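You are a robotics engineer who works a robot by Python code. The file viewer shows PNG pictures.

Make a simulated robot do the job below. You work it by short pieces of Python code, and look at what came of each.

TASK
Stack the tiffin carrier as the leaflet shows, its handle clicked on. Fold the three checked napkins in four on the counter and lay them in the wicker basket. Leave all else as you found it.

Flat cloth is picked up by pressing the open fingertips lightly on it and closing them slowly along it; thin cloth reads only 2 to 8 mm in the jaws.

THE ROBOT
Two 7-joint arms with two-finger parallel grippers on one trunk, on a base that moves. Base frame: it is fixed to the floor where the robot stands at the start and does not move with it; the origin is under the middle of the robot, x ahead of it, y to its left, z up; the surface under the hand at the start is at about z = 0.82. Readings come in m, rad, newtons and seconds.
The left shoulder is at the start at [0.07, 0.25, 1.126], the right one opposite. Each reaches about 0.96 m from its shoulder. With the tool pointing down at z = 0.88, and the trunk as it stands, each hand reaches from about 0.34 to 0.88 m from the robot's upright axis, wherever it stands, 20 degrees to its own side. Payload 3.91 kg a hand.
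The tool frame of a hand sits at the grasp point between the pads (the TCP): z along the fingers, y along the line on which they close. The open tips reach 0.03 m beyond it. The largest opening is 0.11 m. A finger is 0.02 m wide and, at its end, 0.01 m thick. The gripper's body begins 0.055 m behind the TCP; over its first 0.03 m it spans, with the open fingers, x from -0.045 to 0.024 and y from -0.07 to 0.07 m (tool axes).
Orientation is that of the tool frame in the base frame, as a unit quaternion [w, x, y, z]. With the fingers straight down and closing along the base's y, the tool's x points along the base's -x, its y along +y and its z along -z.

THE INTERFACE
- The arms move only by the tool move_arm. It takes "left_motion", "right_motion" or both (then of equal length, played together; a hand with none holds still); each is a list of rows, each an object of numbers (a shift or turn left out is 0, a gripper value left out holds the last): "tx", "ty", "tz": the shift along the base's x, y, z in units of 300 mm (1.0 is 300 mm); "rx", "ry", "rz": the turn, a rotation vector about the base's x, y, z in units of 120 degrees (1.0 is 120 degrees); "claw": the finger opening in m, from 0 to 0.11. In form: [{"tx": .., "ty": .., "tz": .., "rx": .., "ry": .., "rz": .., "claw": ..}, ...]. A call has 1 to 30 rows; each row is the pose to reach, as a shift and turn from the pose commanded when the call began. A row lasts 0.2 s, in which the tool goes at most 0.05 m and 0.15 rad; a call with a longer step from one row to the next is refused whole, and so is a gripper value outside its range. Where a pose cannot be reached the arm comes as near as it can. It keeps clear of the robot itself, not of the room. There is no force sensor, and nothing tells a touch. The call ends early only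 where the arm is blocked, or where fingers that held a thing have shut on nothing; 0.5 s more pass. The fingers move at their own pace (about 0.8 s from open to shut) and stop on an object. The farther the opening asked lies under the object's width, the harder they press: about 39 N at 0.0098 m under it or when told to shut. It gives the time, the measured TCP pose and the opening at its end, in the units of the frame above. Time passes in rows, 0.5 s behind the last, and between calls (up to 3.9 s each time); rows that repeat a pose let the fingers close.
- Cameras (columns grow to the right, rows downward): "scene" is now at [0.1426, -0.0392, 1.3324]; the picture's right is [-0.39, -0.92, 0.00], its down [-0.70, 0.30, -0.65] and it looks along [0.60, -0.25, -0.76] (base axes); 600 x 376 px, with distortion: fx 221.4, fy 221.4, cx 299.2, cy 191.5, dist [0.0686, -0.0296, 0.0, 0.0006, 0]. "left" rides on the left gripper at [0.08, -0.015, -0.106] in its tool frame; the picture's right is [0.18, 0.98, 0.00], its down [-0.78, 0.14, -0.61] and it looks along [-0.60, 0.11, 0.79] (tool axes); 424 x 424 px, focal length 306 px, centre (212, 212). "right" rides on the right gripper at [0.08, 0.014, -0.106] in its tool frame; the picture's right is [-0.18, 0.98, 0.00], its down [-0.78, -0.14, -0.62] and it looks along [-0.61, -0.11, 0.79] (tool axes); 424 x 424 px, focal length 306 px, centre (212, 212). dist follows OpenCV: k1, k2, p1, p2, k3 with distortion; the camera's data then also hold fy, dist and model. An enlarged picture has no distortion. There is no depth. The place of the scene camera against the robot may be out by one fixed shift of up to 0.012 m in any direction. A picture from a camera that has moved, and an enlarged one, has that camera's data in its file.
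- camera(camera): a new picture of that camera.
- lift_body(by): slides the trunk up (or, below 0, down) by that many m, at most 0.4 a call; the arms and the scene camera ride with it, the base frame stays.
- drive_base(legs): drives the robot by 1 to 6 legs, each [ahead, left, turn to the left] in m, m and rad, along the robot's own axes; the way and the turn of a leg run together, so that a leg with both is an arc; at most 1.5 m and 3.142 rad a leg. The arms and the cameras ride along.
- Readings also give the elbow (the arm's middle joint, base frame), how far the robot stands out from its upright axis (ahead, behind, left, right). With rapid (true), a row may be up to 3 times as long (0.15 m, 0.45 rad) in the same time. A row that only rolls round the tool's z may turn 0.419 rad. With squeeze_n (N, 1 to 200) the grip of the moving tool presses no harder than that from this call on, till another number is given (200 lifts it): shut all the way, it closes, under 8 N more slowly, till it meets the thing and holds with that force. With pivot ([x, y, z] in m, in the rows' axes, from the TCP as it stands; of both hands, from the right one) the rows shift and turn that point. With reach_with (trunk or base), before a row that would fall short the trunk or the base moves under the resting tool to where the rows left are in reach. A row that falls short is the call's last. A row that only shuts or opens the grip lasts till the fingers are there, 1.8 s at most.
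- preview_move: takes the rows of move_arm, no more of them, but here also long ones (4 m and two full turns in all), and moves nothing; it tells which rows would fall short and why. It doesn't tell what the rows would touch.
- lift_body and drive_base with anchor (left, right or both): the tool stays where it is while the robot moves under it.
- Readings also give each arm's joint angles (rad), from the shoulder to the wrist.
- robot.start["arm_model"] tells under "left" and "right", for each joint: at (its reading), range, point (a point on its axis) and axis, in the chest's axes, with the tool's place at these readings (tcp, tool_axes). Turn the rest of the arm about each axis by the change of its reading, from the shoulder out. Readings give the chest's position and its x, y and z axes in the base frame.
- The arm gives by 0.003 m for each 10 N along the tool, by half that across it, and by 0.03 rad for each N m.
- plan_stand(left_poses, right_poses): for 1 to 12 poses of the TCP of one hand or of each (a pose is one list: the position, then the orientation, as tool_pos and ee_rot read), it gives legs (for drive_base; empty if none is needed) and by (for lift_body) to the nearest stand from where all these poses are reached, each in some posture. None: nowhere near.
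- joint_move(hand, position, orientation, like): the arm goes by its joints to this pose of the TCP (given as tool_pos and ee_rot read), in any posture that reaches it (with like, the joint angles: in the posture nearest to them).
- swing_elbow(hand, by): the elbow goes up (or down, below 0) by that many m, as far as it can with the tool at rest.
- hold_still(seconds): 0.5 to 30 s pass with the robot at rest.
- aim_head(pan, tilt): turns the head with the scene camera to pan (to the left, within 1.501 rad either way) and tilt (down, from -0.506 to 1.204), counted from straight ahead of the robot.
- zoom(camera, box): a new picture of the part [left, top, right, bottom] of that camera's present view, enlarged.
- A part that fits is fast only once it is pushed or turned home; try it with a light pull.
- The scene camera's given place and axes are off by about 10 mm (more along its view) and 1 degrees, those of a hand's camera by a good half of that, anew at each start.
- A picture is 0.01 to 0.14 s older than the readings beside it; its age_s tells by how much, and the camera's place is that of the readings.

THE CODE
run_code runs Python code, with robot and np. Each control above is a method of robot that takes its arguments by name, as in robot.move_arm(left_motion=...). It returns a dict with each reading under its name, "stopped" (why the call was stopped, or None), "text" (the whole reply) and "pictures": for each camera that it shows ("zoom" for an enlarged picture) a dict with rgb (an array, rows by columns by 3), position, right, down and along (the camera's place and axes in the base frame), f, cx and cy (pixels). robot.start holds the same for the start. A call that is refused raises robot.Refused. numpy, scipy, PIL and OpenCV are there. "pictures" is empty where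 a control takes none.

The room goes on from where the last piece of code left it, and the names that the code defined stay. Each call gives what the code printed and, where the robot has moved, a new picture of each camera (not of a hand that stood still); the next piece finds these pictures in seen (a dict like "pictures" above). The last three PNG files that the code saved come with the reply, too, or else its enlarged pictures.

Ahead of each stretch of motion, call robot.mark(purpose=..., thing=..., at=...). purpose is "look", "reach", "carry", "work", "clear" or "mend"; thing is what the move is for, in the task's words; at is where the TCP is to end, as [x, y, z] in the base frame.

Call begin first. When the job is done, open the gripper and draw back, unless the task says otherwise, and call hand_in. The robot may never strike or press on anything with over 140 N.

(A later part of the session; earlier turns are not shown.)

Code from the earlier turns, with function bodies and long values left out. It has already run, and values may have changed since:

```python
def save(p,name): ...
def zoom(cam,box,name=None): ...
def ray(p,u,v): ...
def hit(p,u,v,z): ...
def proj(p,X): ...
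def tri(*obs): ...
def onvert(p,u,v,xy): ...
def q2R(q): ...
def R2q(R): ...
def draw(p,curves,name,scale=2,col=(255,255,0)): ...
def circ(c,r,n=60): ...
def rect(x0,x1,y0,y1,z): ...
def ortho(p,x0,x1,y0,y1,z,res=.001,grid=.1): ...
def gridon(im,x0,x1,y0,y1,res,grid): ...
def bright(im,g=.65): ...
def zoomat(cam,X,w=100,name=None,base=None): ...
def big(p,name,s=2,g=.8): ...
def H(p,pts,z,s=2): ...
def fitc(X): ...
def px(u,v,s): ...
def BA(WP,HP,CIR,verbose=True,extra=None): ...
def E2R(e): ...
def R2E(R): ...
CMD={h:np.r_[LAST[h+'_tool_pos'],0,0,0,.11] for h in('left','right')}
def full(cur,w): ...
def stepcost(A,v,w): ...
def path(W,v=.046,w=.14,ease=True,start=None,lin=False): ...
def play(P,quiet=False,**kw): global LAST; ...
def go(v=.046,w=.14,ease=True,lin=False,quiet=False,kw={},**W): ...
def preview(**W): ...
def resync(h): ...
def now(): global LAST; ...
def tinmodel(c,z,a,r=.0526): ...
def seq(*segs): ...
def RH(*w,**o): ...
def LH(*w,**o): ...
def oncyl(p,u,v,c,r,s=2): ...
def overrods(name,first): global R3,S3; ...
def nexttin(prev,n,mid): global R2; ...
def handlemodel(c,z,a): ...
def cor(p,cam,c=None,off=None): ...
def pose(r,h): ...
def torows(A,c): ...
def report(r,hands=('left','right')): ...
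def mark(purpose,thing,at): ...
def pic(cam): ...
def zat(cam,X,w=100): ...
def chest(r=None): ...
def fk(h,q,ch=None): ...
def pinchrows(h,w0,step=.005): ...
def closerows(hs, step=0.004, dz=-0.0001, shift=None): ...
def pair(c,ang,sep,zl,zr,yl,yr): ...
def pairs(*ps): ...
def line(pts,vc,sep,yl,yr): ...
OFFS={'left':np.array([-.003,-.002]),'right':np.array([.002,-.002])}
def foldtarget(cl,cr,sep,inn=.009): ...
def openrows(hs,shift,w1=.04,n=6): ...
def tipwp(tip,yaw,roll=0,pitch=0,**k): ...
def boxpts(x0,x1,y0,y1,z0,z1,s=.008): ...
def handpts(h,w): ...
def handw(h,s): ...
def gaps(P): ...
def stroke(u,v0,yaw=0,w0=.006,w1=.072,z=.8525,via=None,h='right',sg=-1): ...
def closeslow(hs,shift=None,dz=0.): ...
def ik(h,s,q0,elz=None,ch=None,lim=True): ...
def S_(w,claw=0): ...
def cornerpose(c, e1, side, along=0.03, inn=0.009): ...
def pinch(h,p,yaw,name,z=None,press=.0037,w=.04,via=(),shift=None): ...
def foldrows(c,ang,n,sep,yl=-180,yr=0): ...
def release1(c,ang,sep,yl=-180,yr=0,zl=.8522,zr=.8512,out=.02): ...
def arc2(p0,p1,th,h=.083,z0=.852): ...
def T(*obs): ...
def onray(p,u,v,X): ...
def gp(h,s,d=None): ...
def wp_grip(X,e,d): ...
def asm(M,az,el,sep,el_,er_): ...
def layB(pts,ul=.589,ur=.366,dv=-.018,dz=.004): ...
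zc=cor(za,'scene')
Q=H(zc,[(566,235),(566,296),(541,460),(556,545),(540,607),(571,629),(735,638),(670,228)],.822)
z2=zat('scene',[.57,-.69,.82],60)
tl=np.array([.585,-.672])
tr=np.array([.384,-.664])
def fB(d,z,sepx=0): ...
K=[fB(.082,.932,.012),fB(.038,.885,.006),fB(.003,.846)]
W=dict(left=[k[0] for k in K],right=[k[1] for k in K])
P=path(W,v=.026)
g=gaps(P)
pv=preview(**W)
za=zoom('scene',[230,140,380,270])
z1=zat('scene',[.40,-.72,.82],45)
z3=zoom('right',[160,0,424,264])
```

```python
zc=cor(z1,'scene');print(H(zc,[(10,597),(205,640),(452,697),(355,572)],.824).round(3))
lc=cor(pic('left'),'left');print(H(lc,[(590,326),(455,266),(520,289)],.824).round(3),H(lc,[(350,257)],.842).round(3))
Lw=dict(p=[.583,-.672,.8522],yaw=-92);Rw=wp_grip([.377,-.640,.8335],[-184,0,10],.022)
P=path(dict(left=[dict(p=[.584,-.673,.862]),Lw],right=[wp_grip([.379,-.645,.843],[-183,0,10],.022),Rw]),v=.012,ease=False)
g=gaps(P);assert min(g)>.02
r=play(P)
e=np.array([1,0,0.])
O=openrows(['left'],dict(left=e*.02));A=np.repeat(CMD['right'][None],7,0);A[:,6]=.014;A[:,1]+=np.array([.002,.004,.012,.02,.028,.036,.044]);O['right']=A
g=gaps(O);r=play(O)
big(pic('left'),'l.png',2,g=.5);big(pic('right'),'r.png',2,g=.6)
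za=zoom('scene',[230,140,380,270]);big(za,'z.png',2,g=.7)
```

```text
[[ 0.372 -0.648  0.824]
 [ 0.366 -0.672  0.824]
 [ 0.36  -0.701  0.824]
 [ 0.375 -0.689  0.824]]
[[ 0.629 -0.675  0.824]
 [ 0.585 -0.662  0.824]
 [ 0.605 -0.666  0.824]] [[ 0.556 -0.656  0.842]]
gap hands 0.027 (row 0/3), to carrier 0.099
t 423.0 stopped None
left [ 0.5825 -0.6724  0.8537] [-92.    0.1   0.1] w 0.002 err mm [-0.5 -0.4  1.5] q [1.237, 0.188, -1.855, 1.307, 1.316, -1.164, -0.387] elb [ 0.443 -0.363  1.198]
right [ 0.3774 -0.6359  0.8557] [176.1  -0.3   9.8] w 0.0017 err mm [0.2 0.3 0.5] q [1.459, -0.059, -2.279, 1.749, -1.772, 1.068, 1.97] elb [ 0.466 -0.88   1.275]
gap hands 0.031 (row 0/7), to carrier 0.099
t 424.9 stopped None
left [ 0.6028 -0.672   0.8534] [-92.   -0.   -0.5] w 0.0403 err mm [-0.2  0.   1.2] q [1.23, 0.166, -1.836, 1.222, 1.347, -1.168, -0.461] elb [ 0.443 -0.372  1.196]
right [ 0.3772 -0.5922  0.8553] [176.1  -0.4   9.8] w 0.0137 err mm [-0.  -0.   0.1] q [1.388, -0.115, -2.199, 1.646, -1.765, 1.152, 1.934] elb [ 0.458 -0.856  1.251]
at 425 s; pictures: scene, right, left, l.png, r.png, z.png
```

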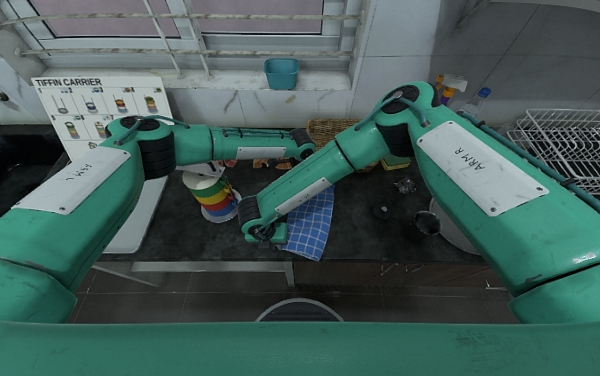

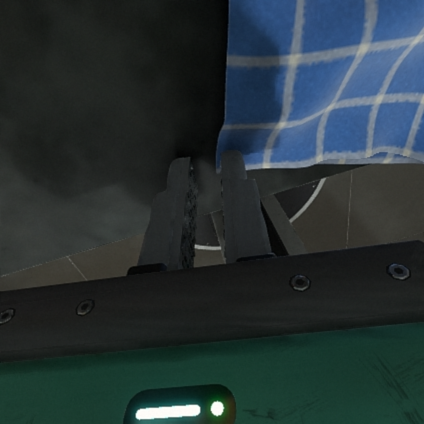

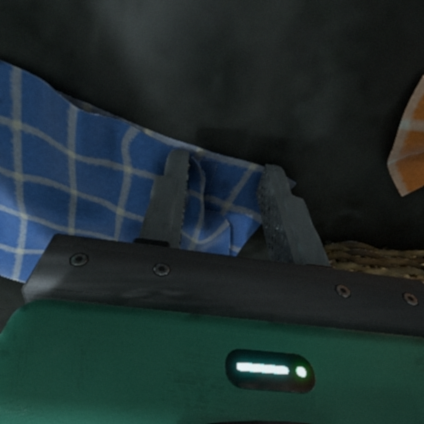

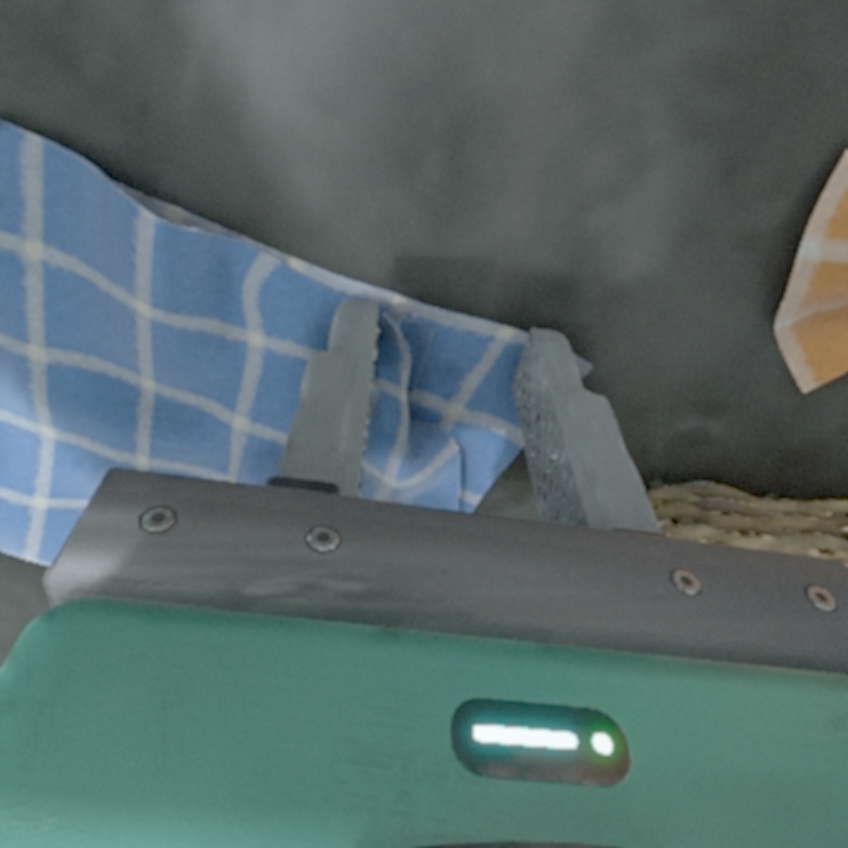

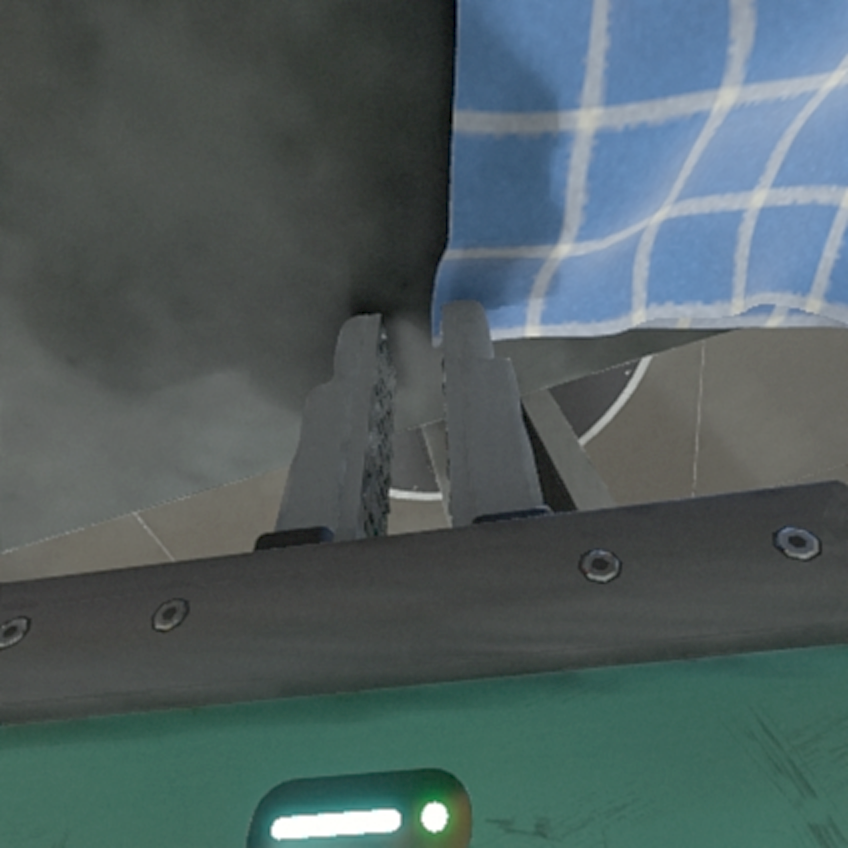

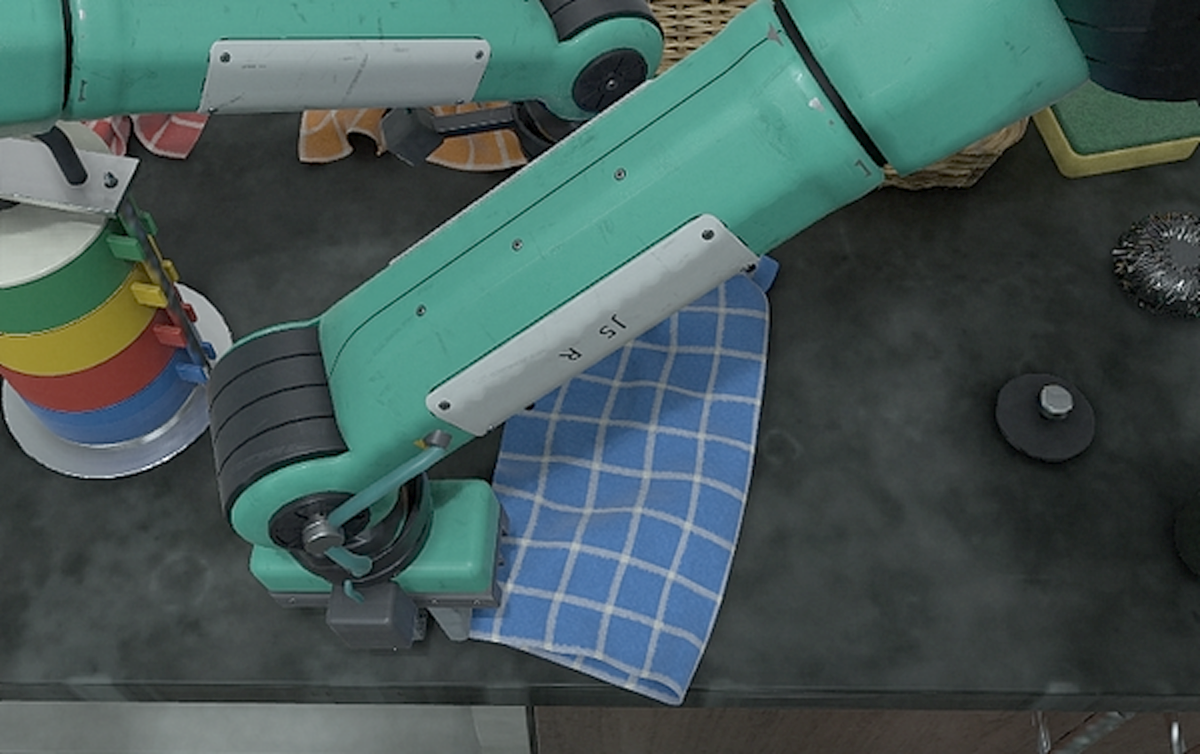

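```python
W=dict(left=[dict(d=[0,0,.05]),dict(p=[.62,-.655,.96])],right=[dict(d=[0,.005,.05]),dict(p=[.37,-.72,.97],yaw=-160,roll=0),dict(p=[.38,-.86,1.0],yaw=-110,claw=.06)])
P=path(W,v=.042);g=gaps(P);assert min(g)>.02
mark('clear','blue napkin',[.38,-.86,1.0]);r=play(P)
zl=zoom('left',[0,0,330,330]);big(zl,'l.png',2,g=.5)
za=zoom('scene',[240,160,380,270]);big(za,'z.png',2,g=.7)
```

```text
gap hands 0.058 (row 2/13), to carrier 0.100
t 428.7 stopped None
left [ 0.6199 -0.6553  0.9604] [-92.    0.1  -0.3] w 0.0403 err mm [-0.1 -0.3  0.4] q [1.388, 0.253, -1.775, 1.375, 1.442, -1.295, -0.45] elb [ 0.455 -0.337  1.257]
right [ 0.3796 -0.8612  0.9999] [-109.8   -0.3   -0.2] w 0.0599 err mm [-0.4 -1.2 -0.1] q [1.691, 0.787, -2.196, 2.334, -1.897, 1.133, 0.372] elb [ 0.365 -1.192  1.356]
at 429 s; pictures: scene, right, left, l.png, z.png
```

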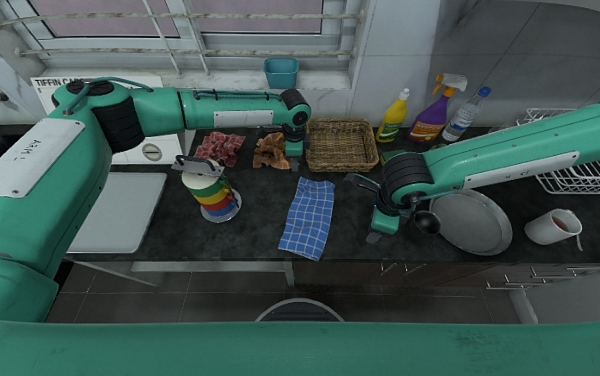

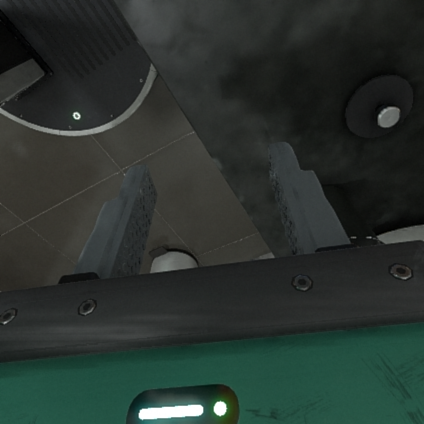

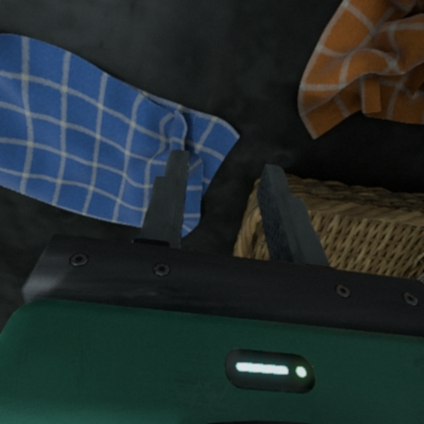

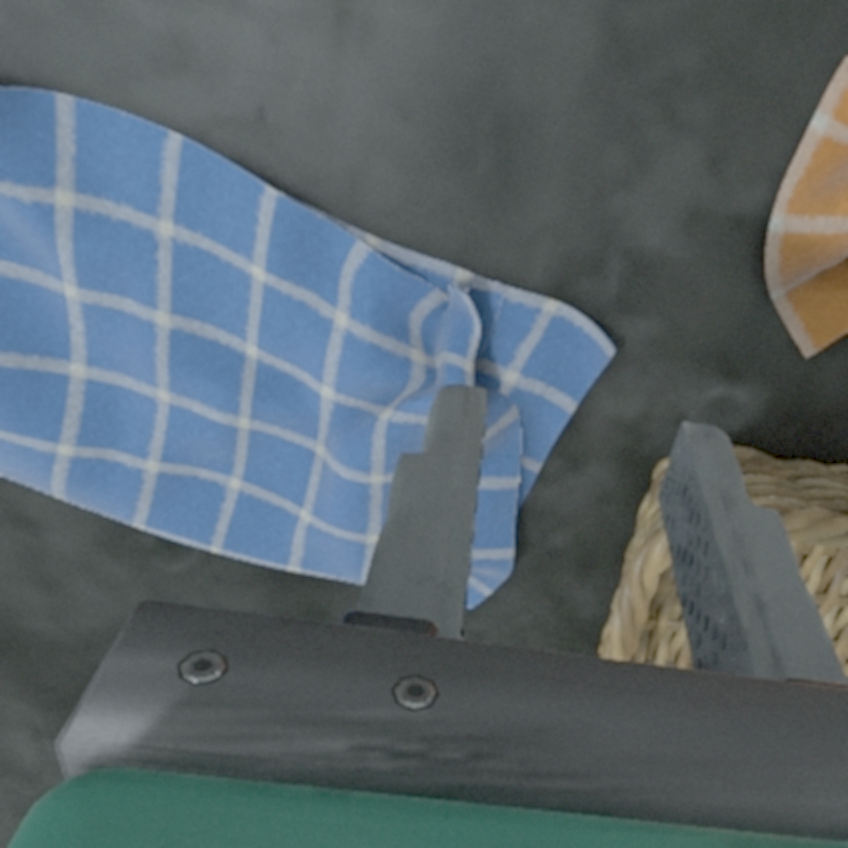

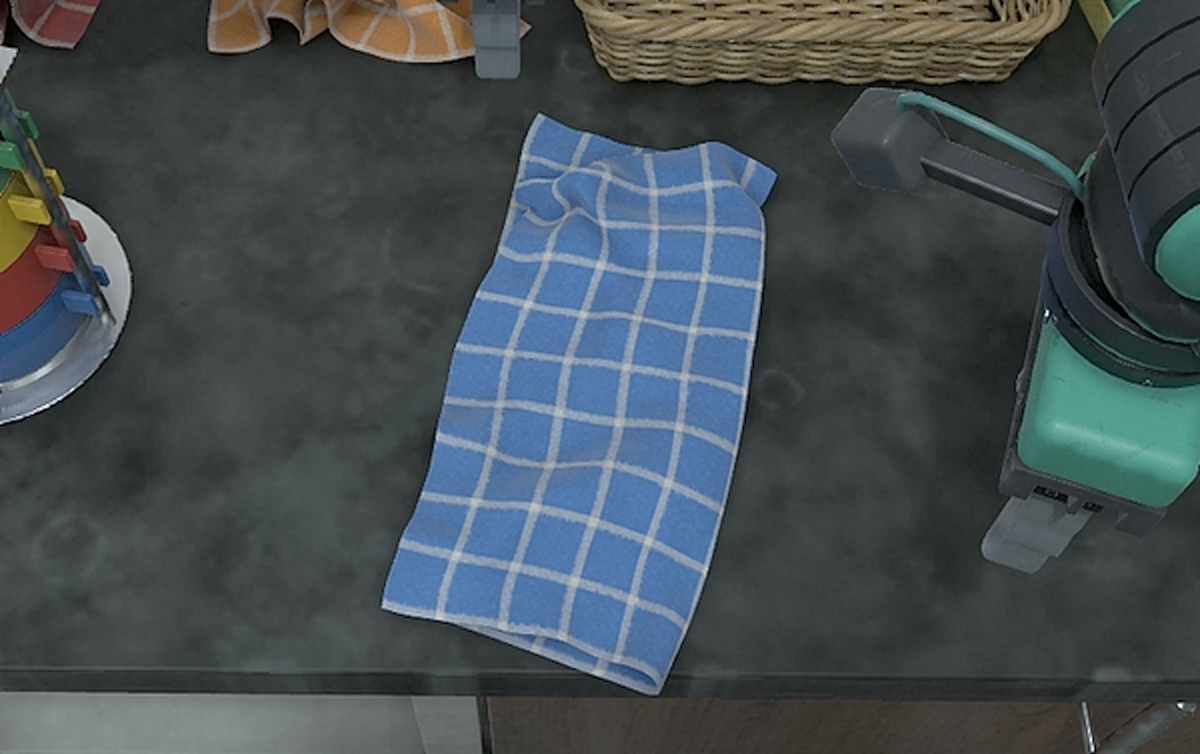

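```python
z1=zat('scene',[.60,-.70,.825],45);big(z1,'z1.png',2,g=.7)
zl=zoom('left',[130,85,260,215]);big(zl,'l.png',2,g=.5)
```

```text
at 429 s; pictures: z1.png, l.png
```

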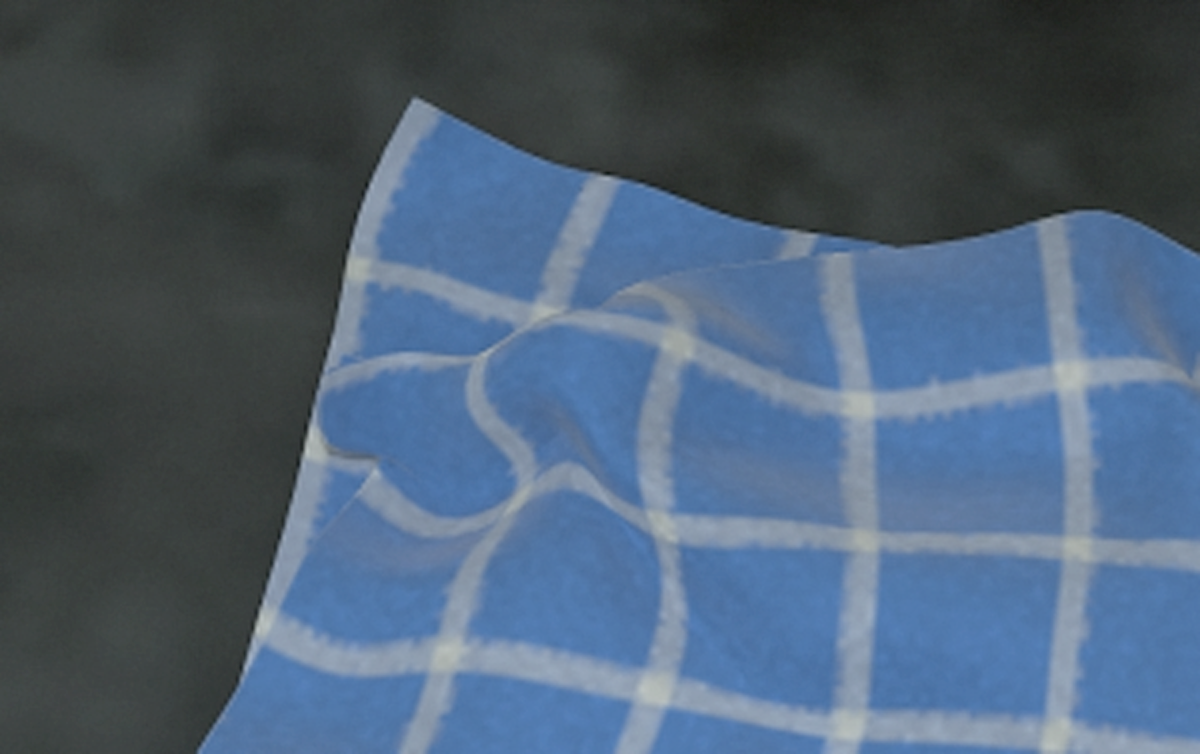

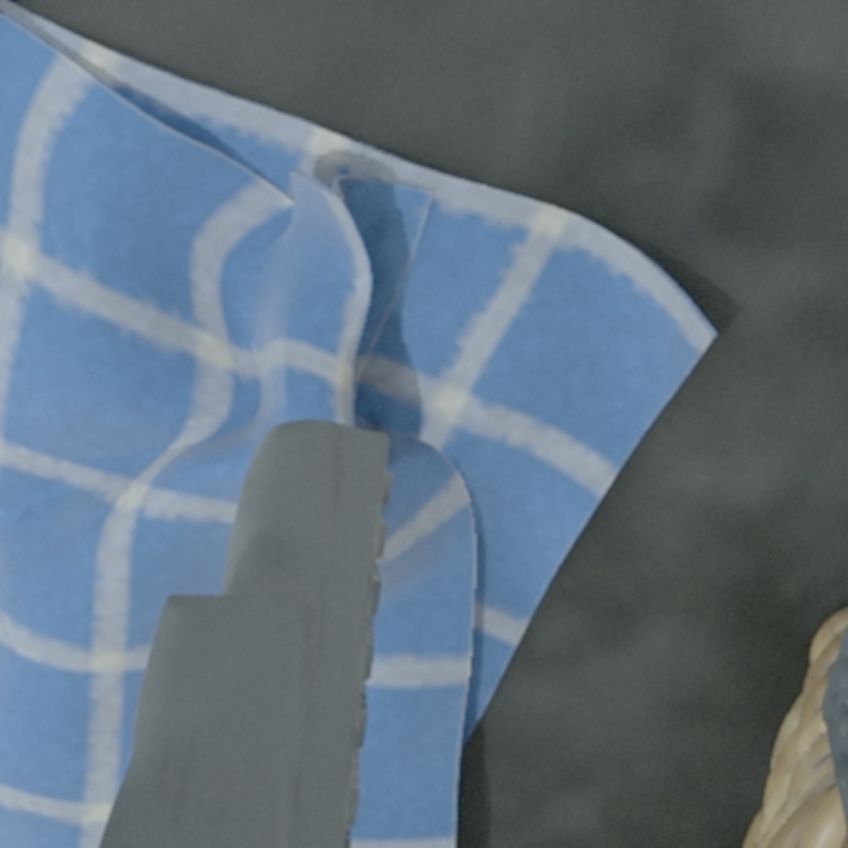

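```python
lc=cor(zl,'left');zc=cor(z1,'scene',off=np.array([*OFFS['left'],0]))
print(H(lc,[(430,192),(342,182),(292,203),(717,334),(365,365),(80,65)],.824).round(4))
print(T((lc,345,375),(zc,478,360)),T((lc,213,350),(zc,520,490)),T((lc,717,334),(zc,415,98)),T((lc,292,203),(zc,372,472)),T((lc,335,190),(zc,322,395)))
```

```text
[[ 0.6011 -0.6655  0.824 ]
 [ 0.5898 -0.6658  0.824 ]
 [ 0.5837 -0.6695  0.824 ]
 [ 0.6414 -0.679   0.824 ]
 [ 0.5951 -0.6904  0.824 ]
 [ 0.5565 -0.6561  0.824 ]]
(array([ 0.5925, -0.6852,  0.837 ]), array([0.0009, 0.0009])) (array([ 0.5755, -0.6897,  0.8289]), array([0.0007, 0.0007])) (array([ 0.6403, -0.6761,  0.8309]), array([0.0001, 0.0001])) (array([ 0.5834, -0.6701,  0.8219]), array([0.0002, 0.0002])) (array([ 0.5892, -0.6634,  0.8328]), array([0.0003, 0.0003]))
at 429 s; pictures: none, as the robot has not moved
```

```python
P=stroke(.5878,-.6715,yaw=-99,w0=.0135,w1=.052,z=.8508,h='left',sg=1,via=[dict(p=[.592,-.668,.90],yaw=-99,claw=.0135)])
g=gaps(P);assert min(g)>.025
mark('work','blue napkin',[.607,-.675,.851]);r=play(P)
zl=zoom('left',[60,20,330,290]);big(zl,'l.png',2,g=.5)
za=zoom('scene',[240,160,380,270]);big(za,'z.png',2,g=.7)
```

```text
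gap hands 0.113 (row 3/16), to carrier 0.097
t 432.3 stopped None
left [ 0.6065 -0.6752  0.8918] [-99.1   0.4  -0.1] w 0.0524 err mm [-0.3 -0.7  1. ] q [1.297, 0.182, -1.831, 1.288, 1.379, -1.21, -0.553] elb [ 0.452 -0.366  1.22 ]
at 432 s; pictures: scene, left, l.png, z.png
```

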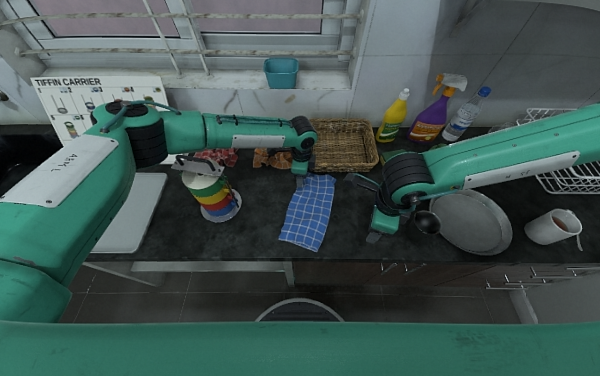

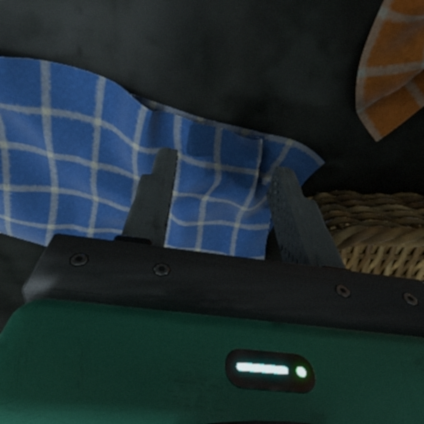

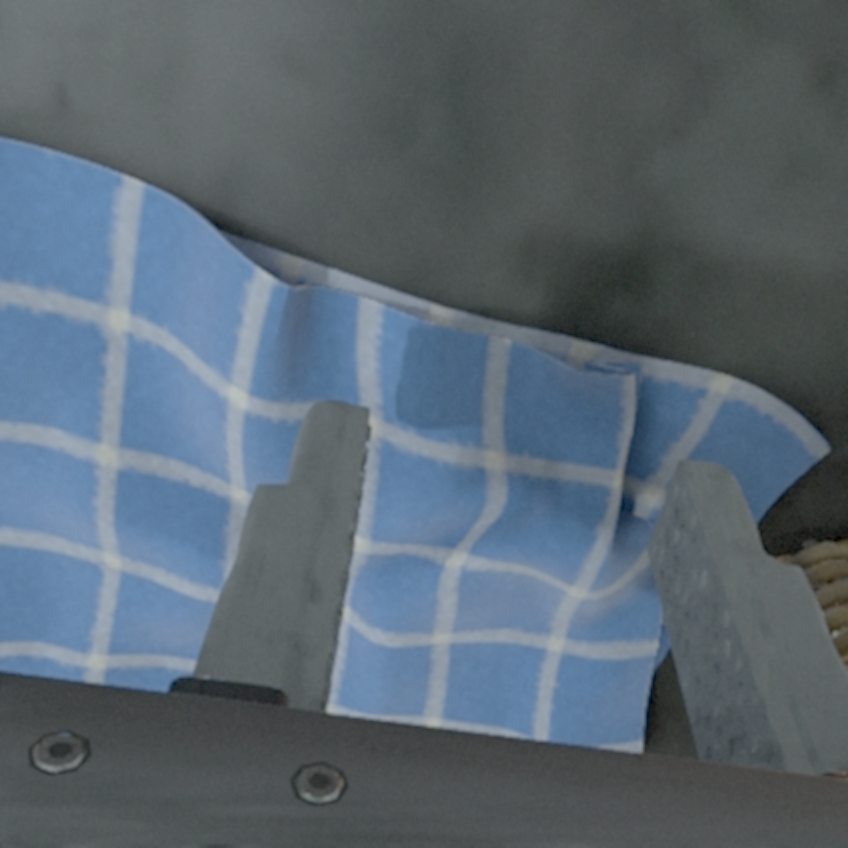

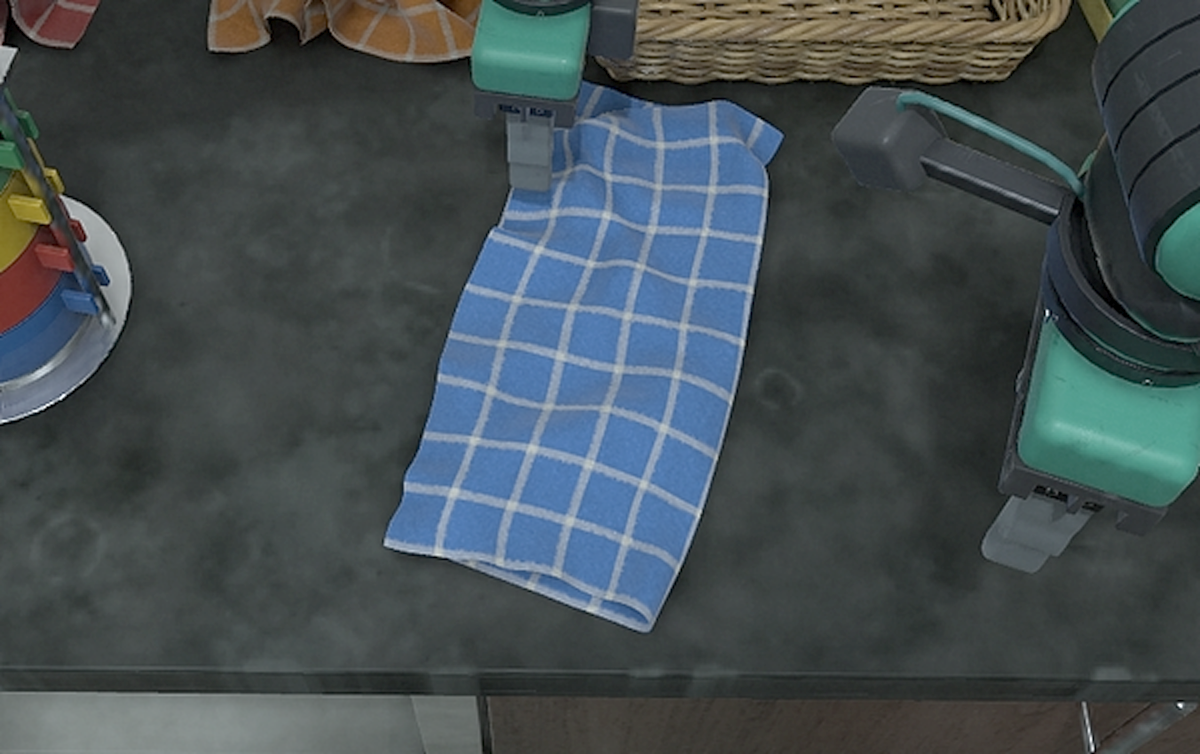

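```python
zl=zoom('left',[200,95,335,230]);big(zl,'l.png',2,g=.5)
z1=zat('scene',[.63,-.71,.825],40);big(z1,'z1.png',2,g=.7)
```

```text
at 432 s; pictures: l.png, z1.png
```

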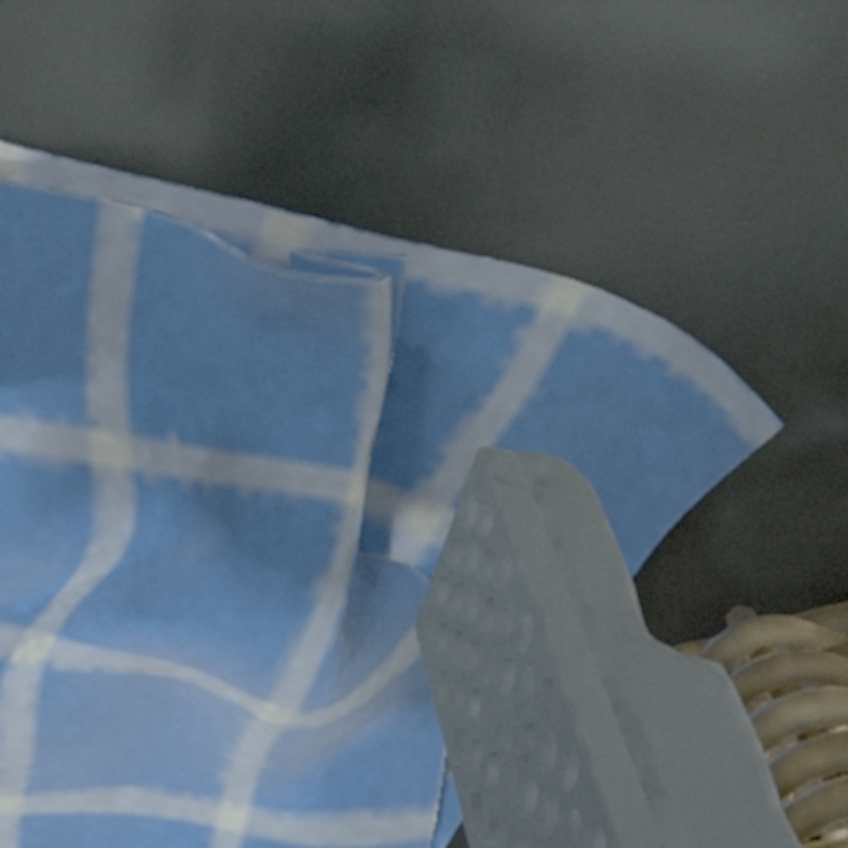

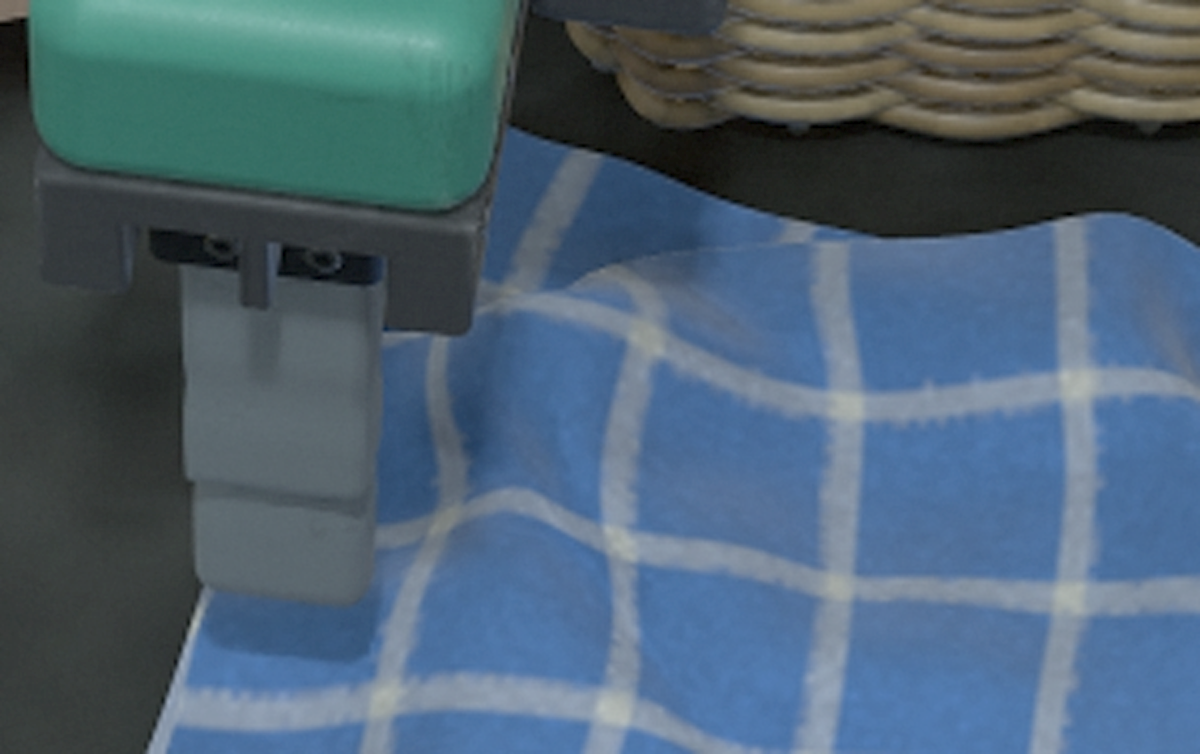

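```python
zc=cor(za,'scene');Q=H(zc,[(385,546),(650,632),(440,360),(735,385),(783,137),(520,585)],.823);print(Q.round(3))
def short(t): return 'OK' if 'every row' in t else t[:150].replace('\n',' ')
import io,contextlib
def pv_(**W):
    with contextlib.redirect_stdout(io.StringIO()): r=preview(**W)
    return short(r['text'])
for v in (-.60,-.64,-.68):
    for ln in (45,52,60):
        print('R',v,ln,pv_(right=[dict(p=[.36,v-.05,.95],yaw=-90,roll=20),tipwp([.325,v,.80],-90,roll=ln),tipwp([.336,v,.818],-90,roll=ln)],left=[dict(p=[.55,-.5,1.15]),dict(),dict()]))
for v in (-.66,-.70,-.74):
    for ln in (45,52,60):
        print('L',v,ln,pv_(left=[dict(p=[.40,v,.95],yaw=-90,roll=20),tipwp([.325,v,.80],-90,roll=ln),tipwp([.336,v,.818],-90,roll=ln)],right=[dict(p=[.45,-1.0,1.05]),dict(),dict()]))
```

```text
[[ 0.399 -0.6    0.823]
 [ 0.358 -0.723  0.823]
 [ 0.496 -0.623  0.823]
 [ 0.482 -0.771  0.823]
 [ 0.632 -0.809  0.823]
 [ 0.38  -0.664  0.823]]
R -0.6 45 OK
R -0.6 52 OK
R -0.6 60 OK
R -0.64 45 OK
R -0.64 52 OK
R -0.64 60 right hand would fall short: row 7, 8 (row 7: joint 3, 5 at its end (1 is at the shoulder); short by 0.007 m and 0.035 rad; another posture of the arm
R -0.68 45 OK
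R -0.68 52 OK
R -0.68 60 right hand would fall short: row 7, 8 (row 7: joint 3, 5 at its end (1 is at the shoulder); short by 0.027 m and 0.105 rad; another posture of the arm
L -0.66 45 OK
L -0.66 52 OK
L -0.66 60 OK
L -0.7 45 OK
L -0.7 52 OK
L -0.7 60 OK
L -0.74 45 OK
L -0.74 52 OK
L -0.74 60 OK
at 432 s; pictures: scene
```

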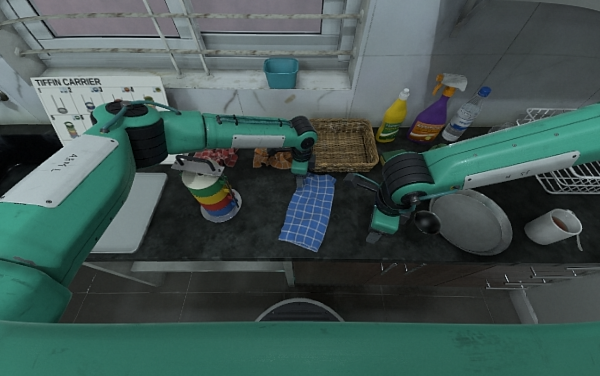

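```python
def slide(h,p0,y0,p1,y1,w=.09,z=.8505,via=(),mid=(),v=.018,wv=.09):
    M=RH if h=='right' else LH
    return seq(M(*via,dict(p=[*p0,z+.014],yaw=y0,claw=w,pitch=0,roll=0),v=.04,ease=False),M(dict(z=z),v=.008,ease=False),M(*mid,dict(p=[*p1,z],yaw=y1),v=v,w=wv),M(dict(d=[0,0,.03]),v=.02,ease=False))
P=slide('left',[.472,-.694],-107.5,[.404,-.692],-90,w=.085,via=[dict(p=[.54,-.685,.895],claw=.085)])
g=gaps(P);assert min(g)>.025
mark('work','blue napkin',[.404,-.692,.851]);r=play(P)
zl=zoom('left',[0,0,424,424]);big(zl,'l.png',2,g=.5)
za=zoom('scene',[240,170,380,285]);big(za,'z.png',2,g=.7)
```

```text
gap hands 0.011 (row 13/14), to carrier 0.105
Traceback (most recent call last):
  File "code166", line 5, in <module>
    g=gaps(P);assert min(g)>.025
                     ^^^^^^^^^^^
AssertionError
at 432 s; pictures: none, as the robot has not moved
```

```python
def with_other(P,h,wps,v=.046):
    Q=path({h:wps},v=v)[h];N=len(next(iter(P.values())));M=max(N,len(Q))
    out={k:np.vstack([x,np.repeat(x[-1:],M-len(x),0)]) for k,x in P.items()};out[h]=np.vstack([Q,np.repeat(Q[-1:],M-len(Q),0)]);return out
P=with_other(P,'right',[dict(p=[.44,-.97,1.02],yaw=-100)])
g=gaps(P);assert min(g)>.025
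mark('work','blue napkin',[.404,-.692,.851]);r=play(P)
zl=pic('left');big(zl,'l.png',2,g=.5)
za=zoom('scene',[240,170,380,285]);big(za,'z.png',2,g=.7)
```

```text
gap hands 0.085 (row 1/14), to carrier 0.105
t 436.0 stopped None
left [ 0.4033 -0.6926  0.8812] [-90.2   0.4   0.1] w 0.0854 err mm [-0.7 -0.6  0.7] q [1.21, 0.241, -1.909, 1.836, 1.098, -1.286, 0.15] elb [ 0.435 -0.342  1.188]
right [ 0.4399 -0.9705  1.02  ] [-99.9  -0.1  -0.4] w 0.0599 err mm [-0.1 -0.5 -0. ] q [1.768, 1.084, -2.182, 2.192, -1.754, 1.168, -0.278] elb [ 0.272 -1.265  1.362]
at 436 s; pictures: scene, right, left, l.png, z.png
```

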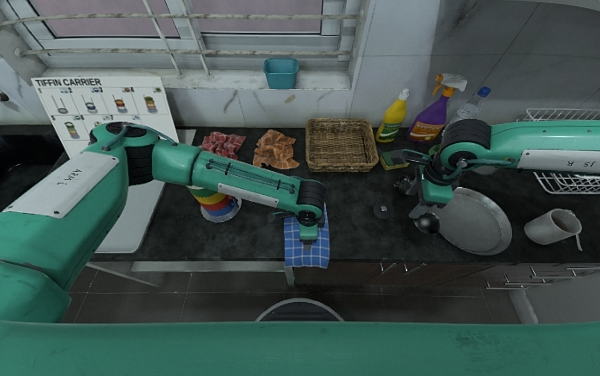

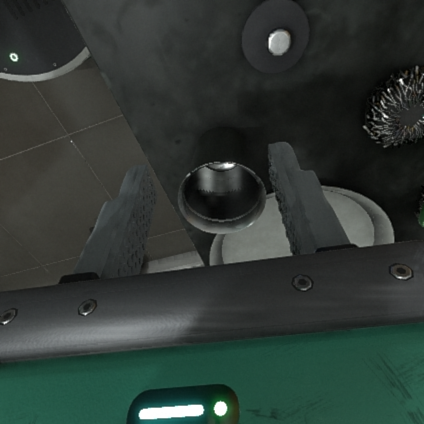

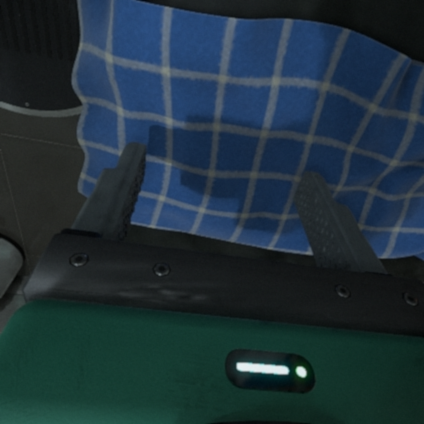

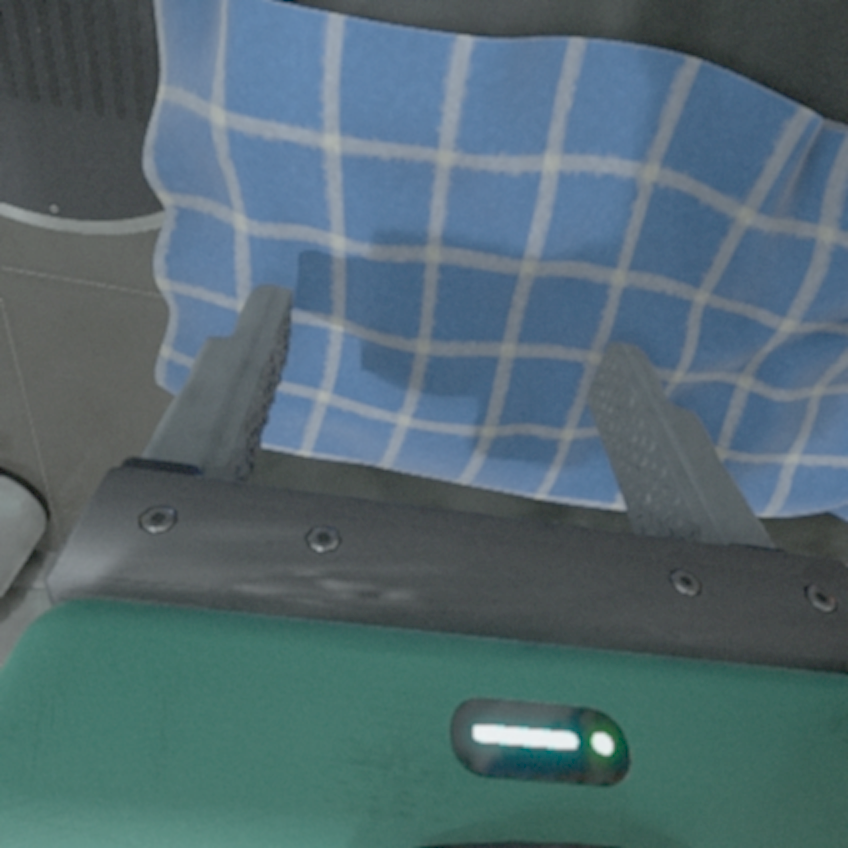

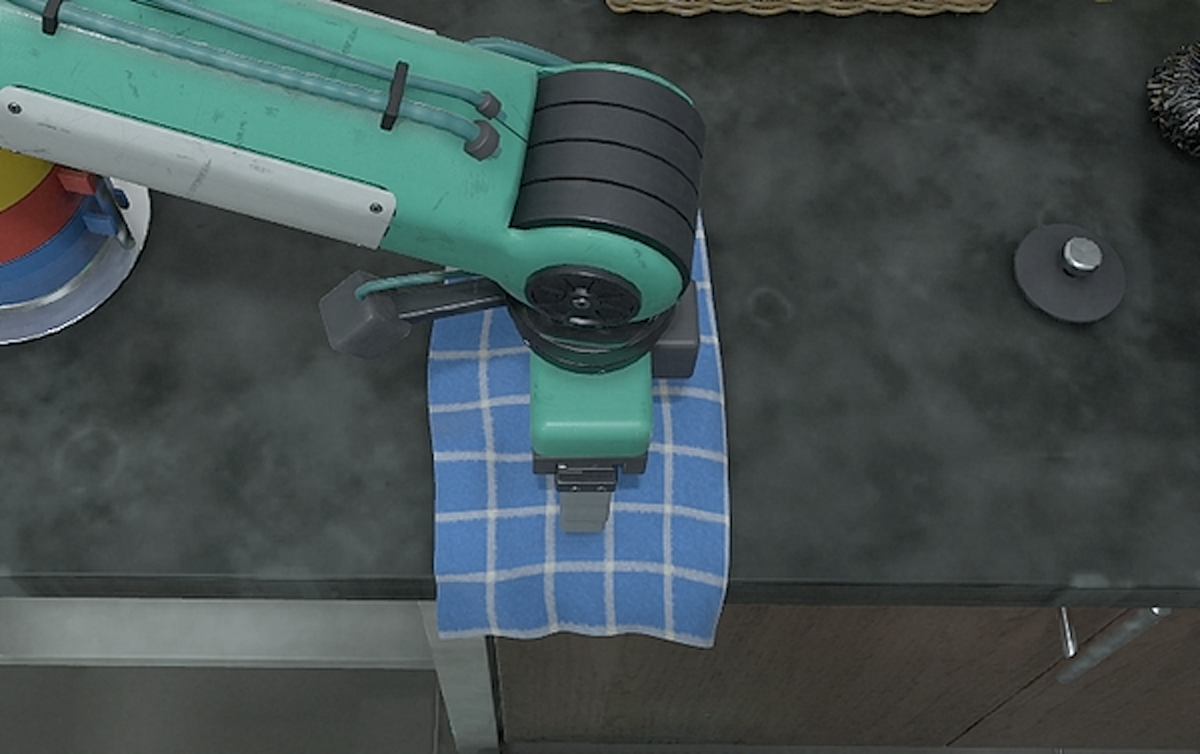

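```python
vg=-.692;LN=58
W=dict(left=[tipwp([.345,vg,.885],-90,roll=25,claw=.07),tipwp([.292,vg,.845],-90,roll=50,claw=.06),tipwp([.288,vg,.815],-90,roll=LN,claw=.06)])
print(pv_(**W));P=path(W,v=.04);g=gaps(P);assert min(g)>.025
mark('reach','blue napkin',tipwp([.336,vg,.819],-90,roll=LN)['p']);r=play(P)
zl=pic('left');big(zl,'l.png',2,g=.5)
za=zoom('scene',[240,170,380,285]);big(za,'z.png',2,g=.7)
```

```text
OK
gap hands 0.131 (row 0/9), to carrier 0.164
t 440.9 stopped None
left [ 0.2625 -0.6927  0.8309] [-90.    0.2  57.9] w 0.0616 err mm [-0.1 -0.7  0. ] q [-0.007, 0.295, -1.487, 1.888, -0.991, -1.515, -0.065] elb [ 0.07  -0.323  0.944]
at 441 s; pictures: scene, left, l.png, z.png
```

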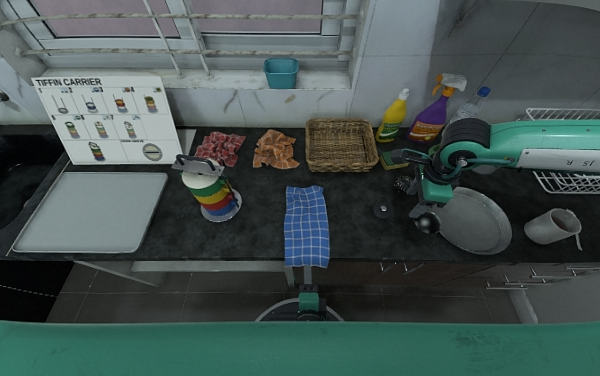

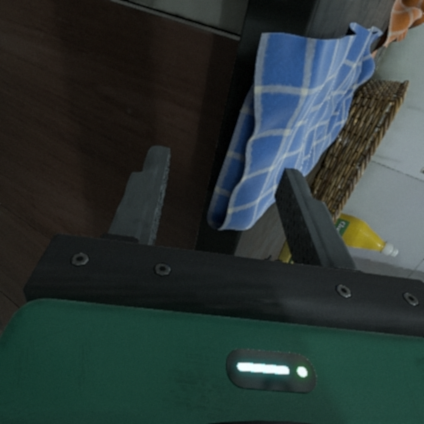

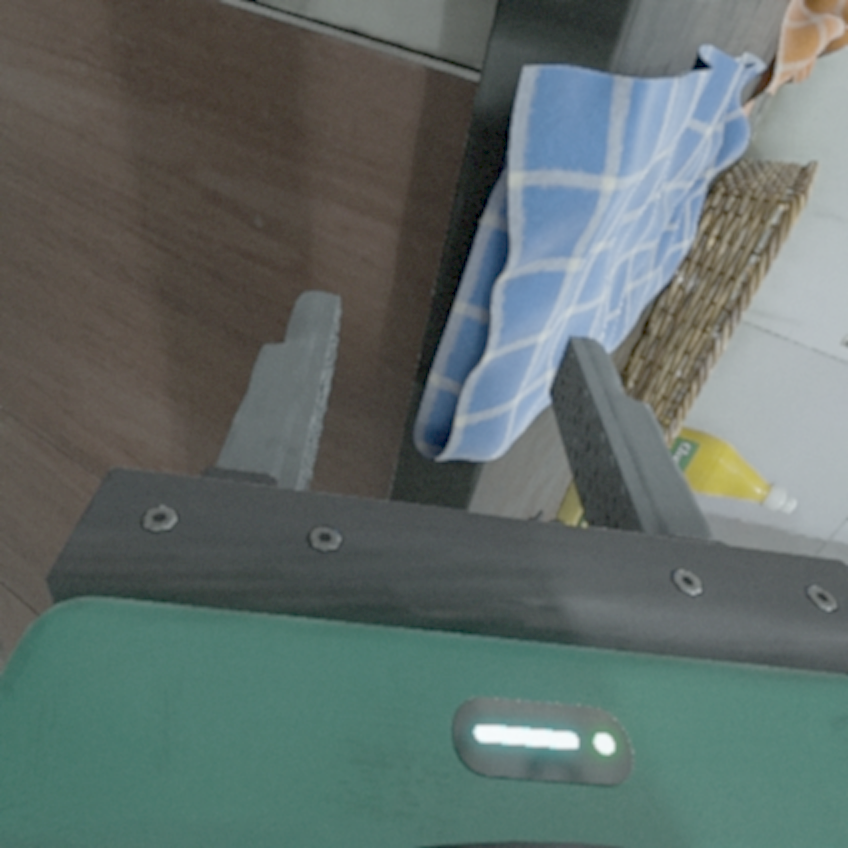

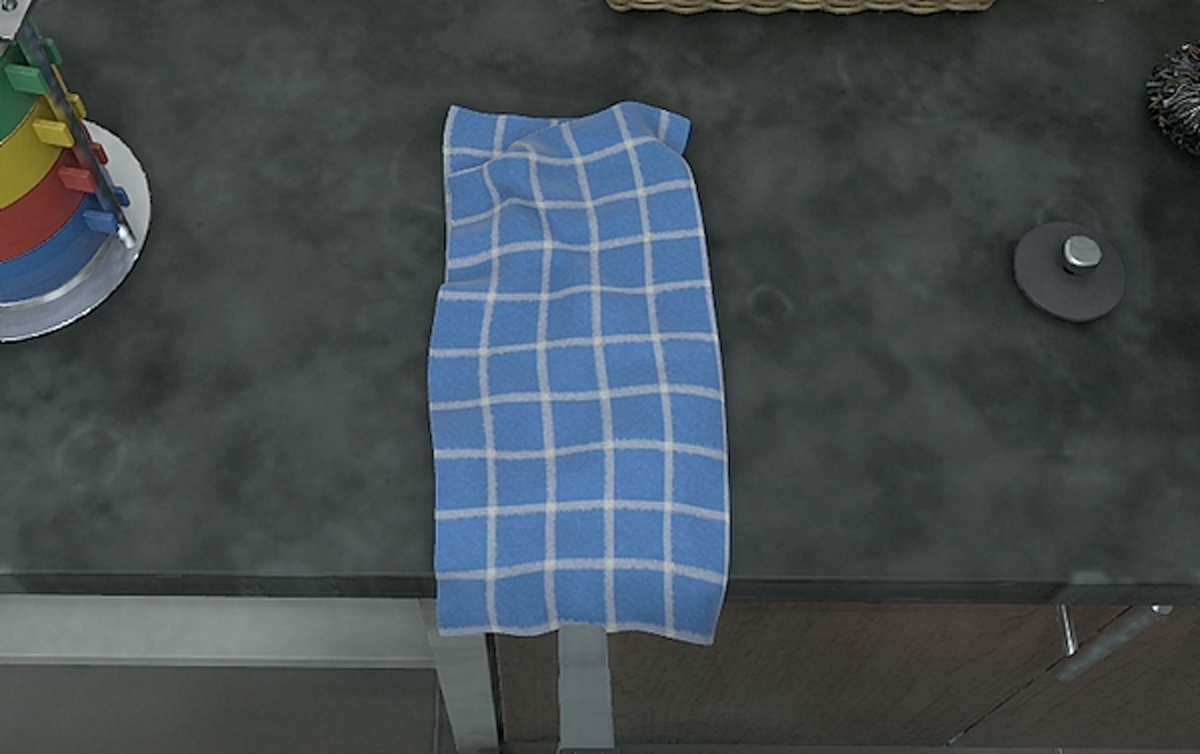

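```python
lc=cor(zl,'left');zc=cor(za,'scene',off=np.array([*OFFS['left'],0]))
print(lc['position'],H(lc,[(630,0),(468,510)],.8215).round(4),H(zc,[(300,577),(800,580)],.82).round(4))
def hitu(p,pts,u):
    out=[]
    for a,b in pts:
        o,d=ray(p,(a+.5)/2-.5,(b+.5)/2-.5);out.append(o+d*(u-o[0])/d[0])
    return np.array(out)
print(hitu(lc,[(630,0),(468,510),(497,0),(392,497)],.336).round(4))
print('corner',T((lc,523,67),(zc,439,637)),'s1',T((lc,508,182),(zc,492,633)),'s2',T((lc,502,277),(zc,553,633)),'s4',T((lc,457,423),(zc,670,637)),'fold',T((lc,425,452),(zc,713,644)))
def hitv(p,pts,v):
    out=[]
    for a,b in pts:
        o,d=ray(p,(a+.5)/2-.5,(b+.5)/2-.5);out.append(o+d*(v-o[1])/d[1])
    return np.array(out)
print('bottom layer',hitv(lc,[(480,222)],-.68).round(4),hitv(lc,[(455,308)],-.708).round(4))
print(H(zc,[(452,105),(690,120),(560,120),(627,102),(430,352),(716,338)],.823).round(3))
```

```text
[ 0.1514 -0.6095  0.8726] [[ 0.3312 -0.6107  0.8215]
 [ 0.3362 -0.7936  0.8215]] [[ 0.3373 -0.5607  0.82  ]
 [ 0.3352 -0.797   0.82  ]]
[[ 0.336  -0.6108  0.8201]
 [ 0.336  -0.7934  0.8216]
 [ 0.336  -0.6176  0.7844]
 [ 0.336  -0.8107  0.7851]]
corner (array([ 0.3125, -0.6274,  0.8065]), array([0.0009, 0.0009])) s1 (array([ 0.313 , -0.6532,  0.8103]), array([0.0016, 0.0016])) s2 (array([ 0.3121, -0.6802,  0.816 ]), array([0.0001, 0.0001])) s4 (array([ 0.3105, -0.7346,  0.8152]), array([0.0003, 0.0003])) fold (array([ 0.3102, -0.7547,  0.806 ]), array([0.0014, 0.0014]))
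bottom layer [[ 0.3468 -0.68    0.7906]] [[ 0.3355 -0.708   0.7939]]
[[ 0.602 -0.626  0.823]
 [ 0.591 -0.76   0.823]
 [ 0.592 -0.687  0.823]
 [ 0.604 -0.725  0.823]
 [ 0.451 -0.618  0.823]
 [ 0.458 -0.765  0.823]]
at 441 s; pictures: none, as the robot has not moved
```

```python
def scoop(h,vg,LN=58,ue=.336,zt=.821,yaw=-90):
    M=RH if h=='right' else LH;c=np.array([np.cos(np.radians(LN)),0,np.sin(np.radians(LN))])
    def w(du,dz,wd,claw=None): return tipwp(np.array([ue+du,vg,zt+dz])+c*wd/2,yaw,roll=LN,claw=wd if claw is None else claw)
    return seq(M(w(-.005,-.038,.06),v=.022,ease=False),M(w(-.0045,-.026,.045),one=True),M(w(-.004,-.014,.028),one=True),M(w(-.003,-.004,.013),one=True),M(w(-.002,.0015,.003,0.),one=True),M(dict(claw=0.),one=True))
P=scoop('left',vg);r=play(P)
zl=zoom('left',[120,60,320,260]);big(zl,'l.png',2,g=.5)
za=zoom('scene',[240,170,380,285]);big(za,'z.png',2,g=.7)
```

```text
t 443.0 stopped None
left [ 0.3094 -0.6931  0.8398] [-89.9   0.1  57.9] w 0.0028 err mm [ 0.1 -1.1  0.1] q [0.058, 0.288, -1.431, 1.894, -0.909, -1.482, -0.108] elb [ 0.095 -0.325  0.945]
at 443 s; pictures: scene, left, l.png, z.png
```

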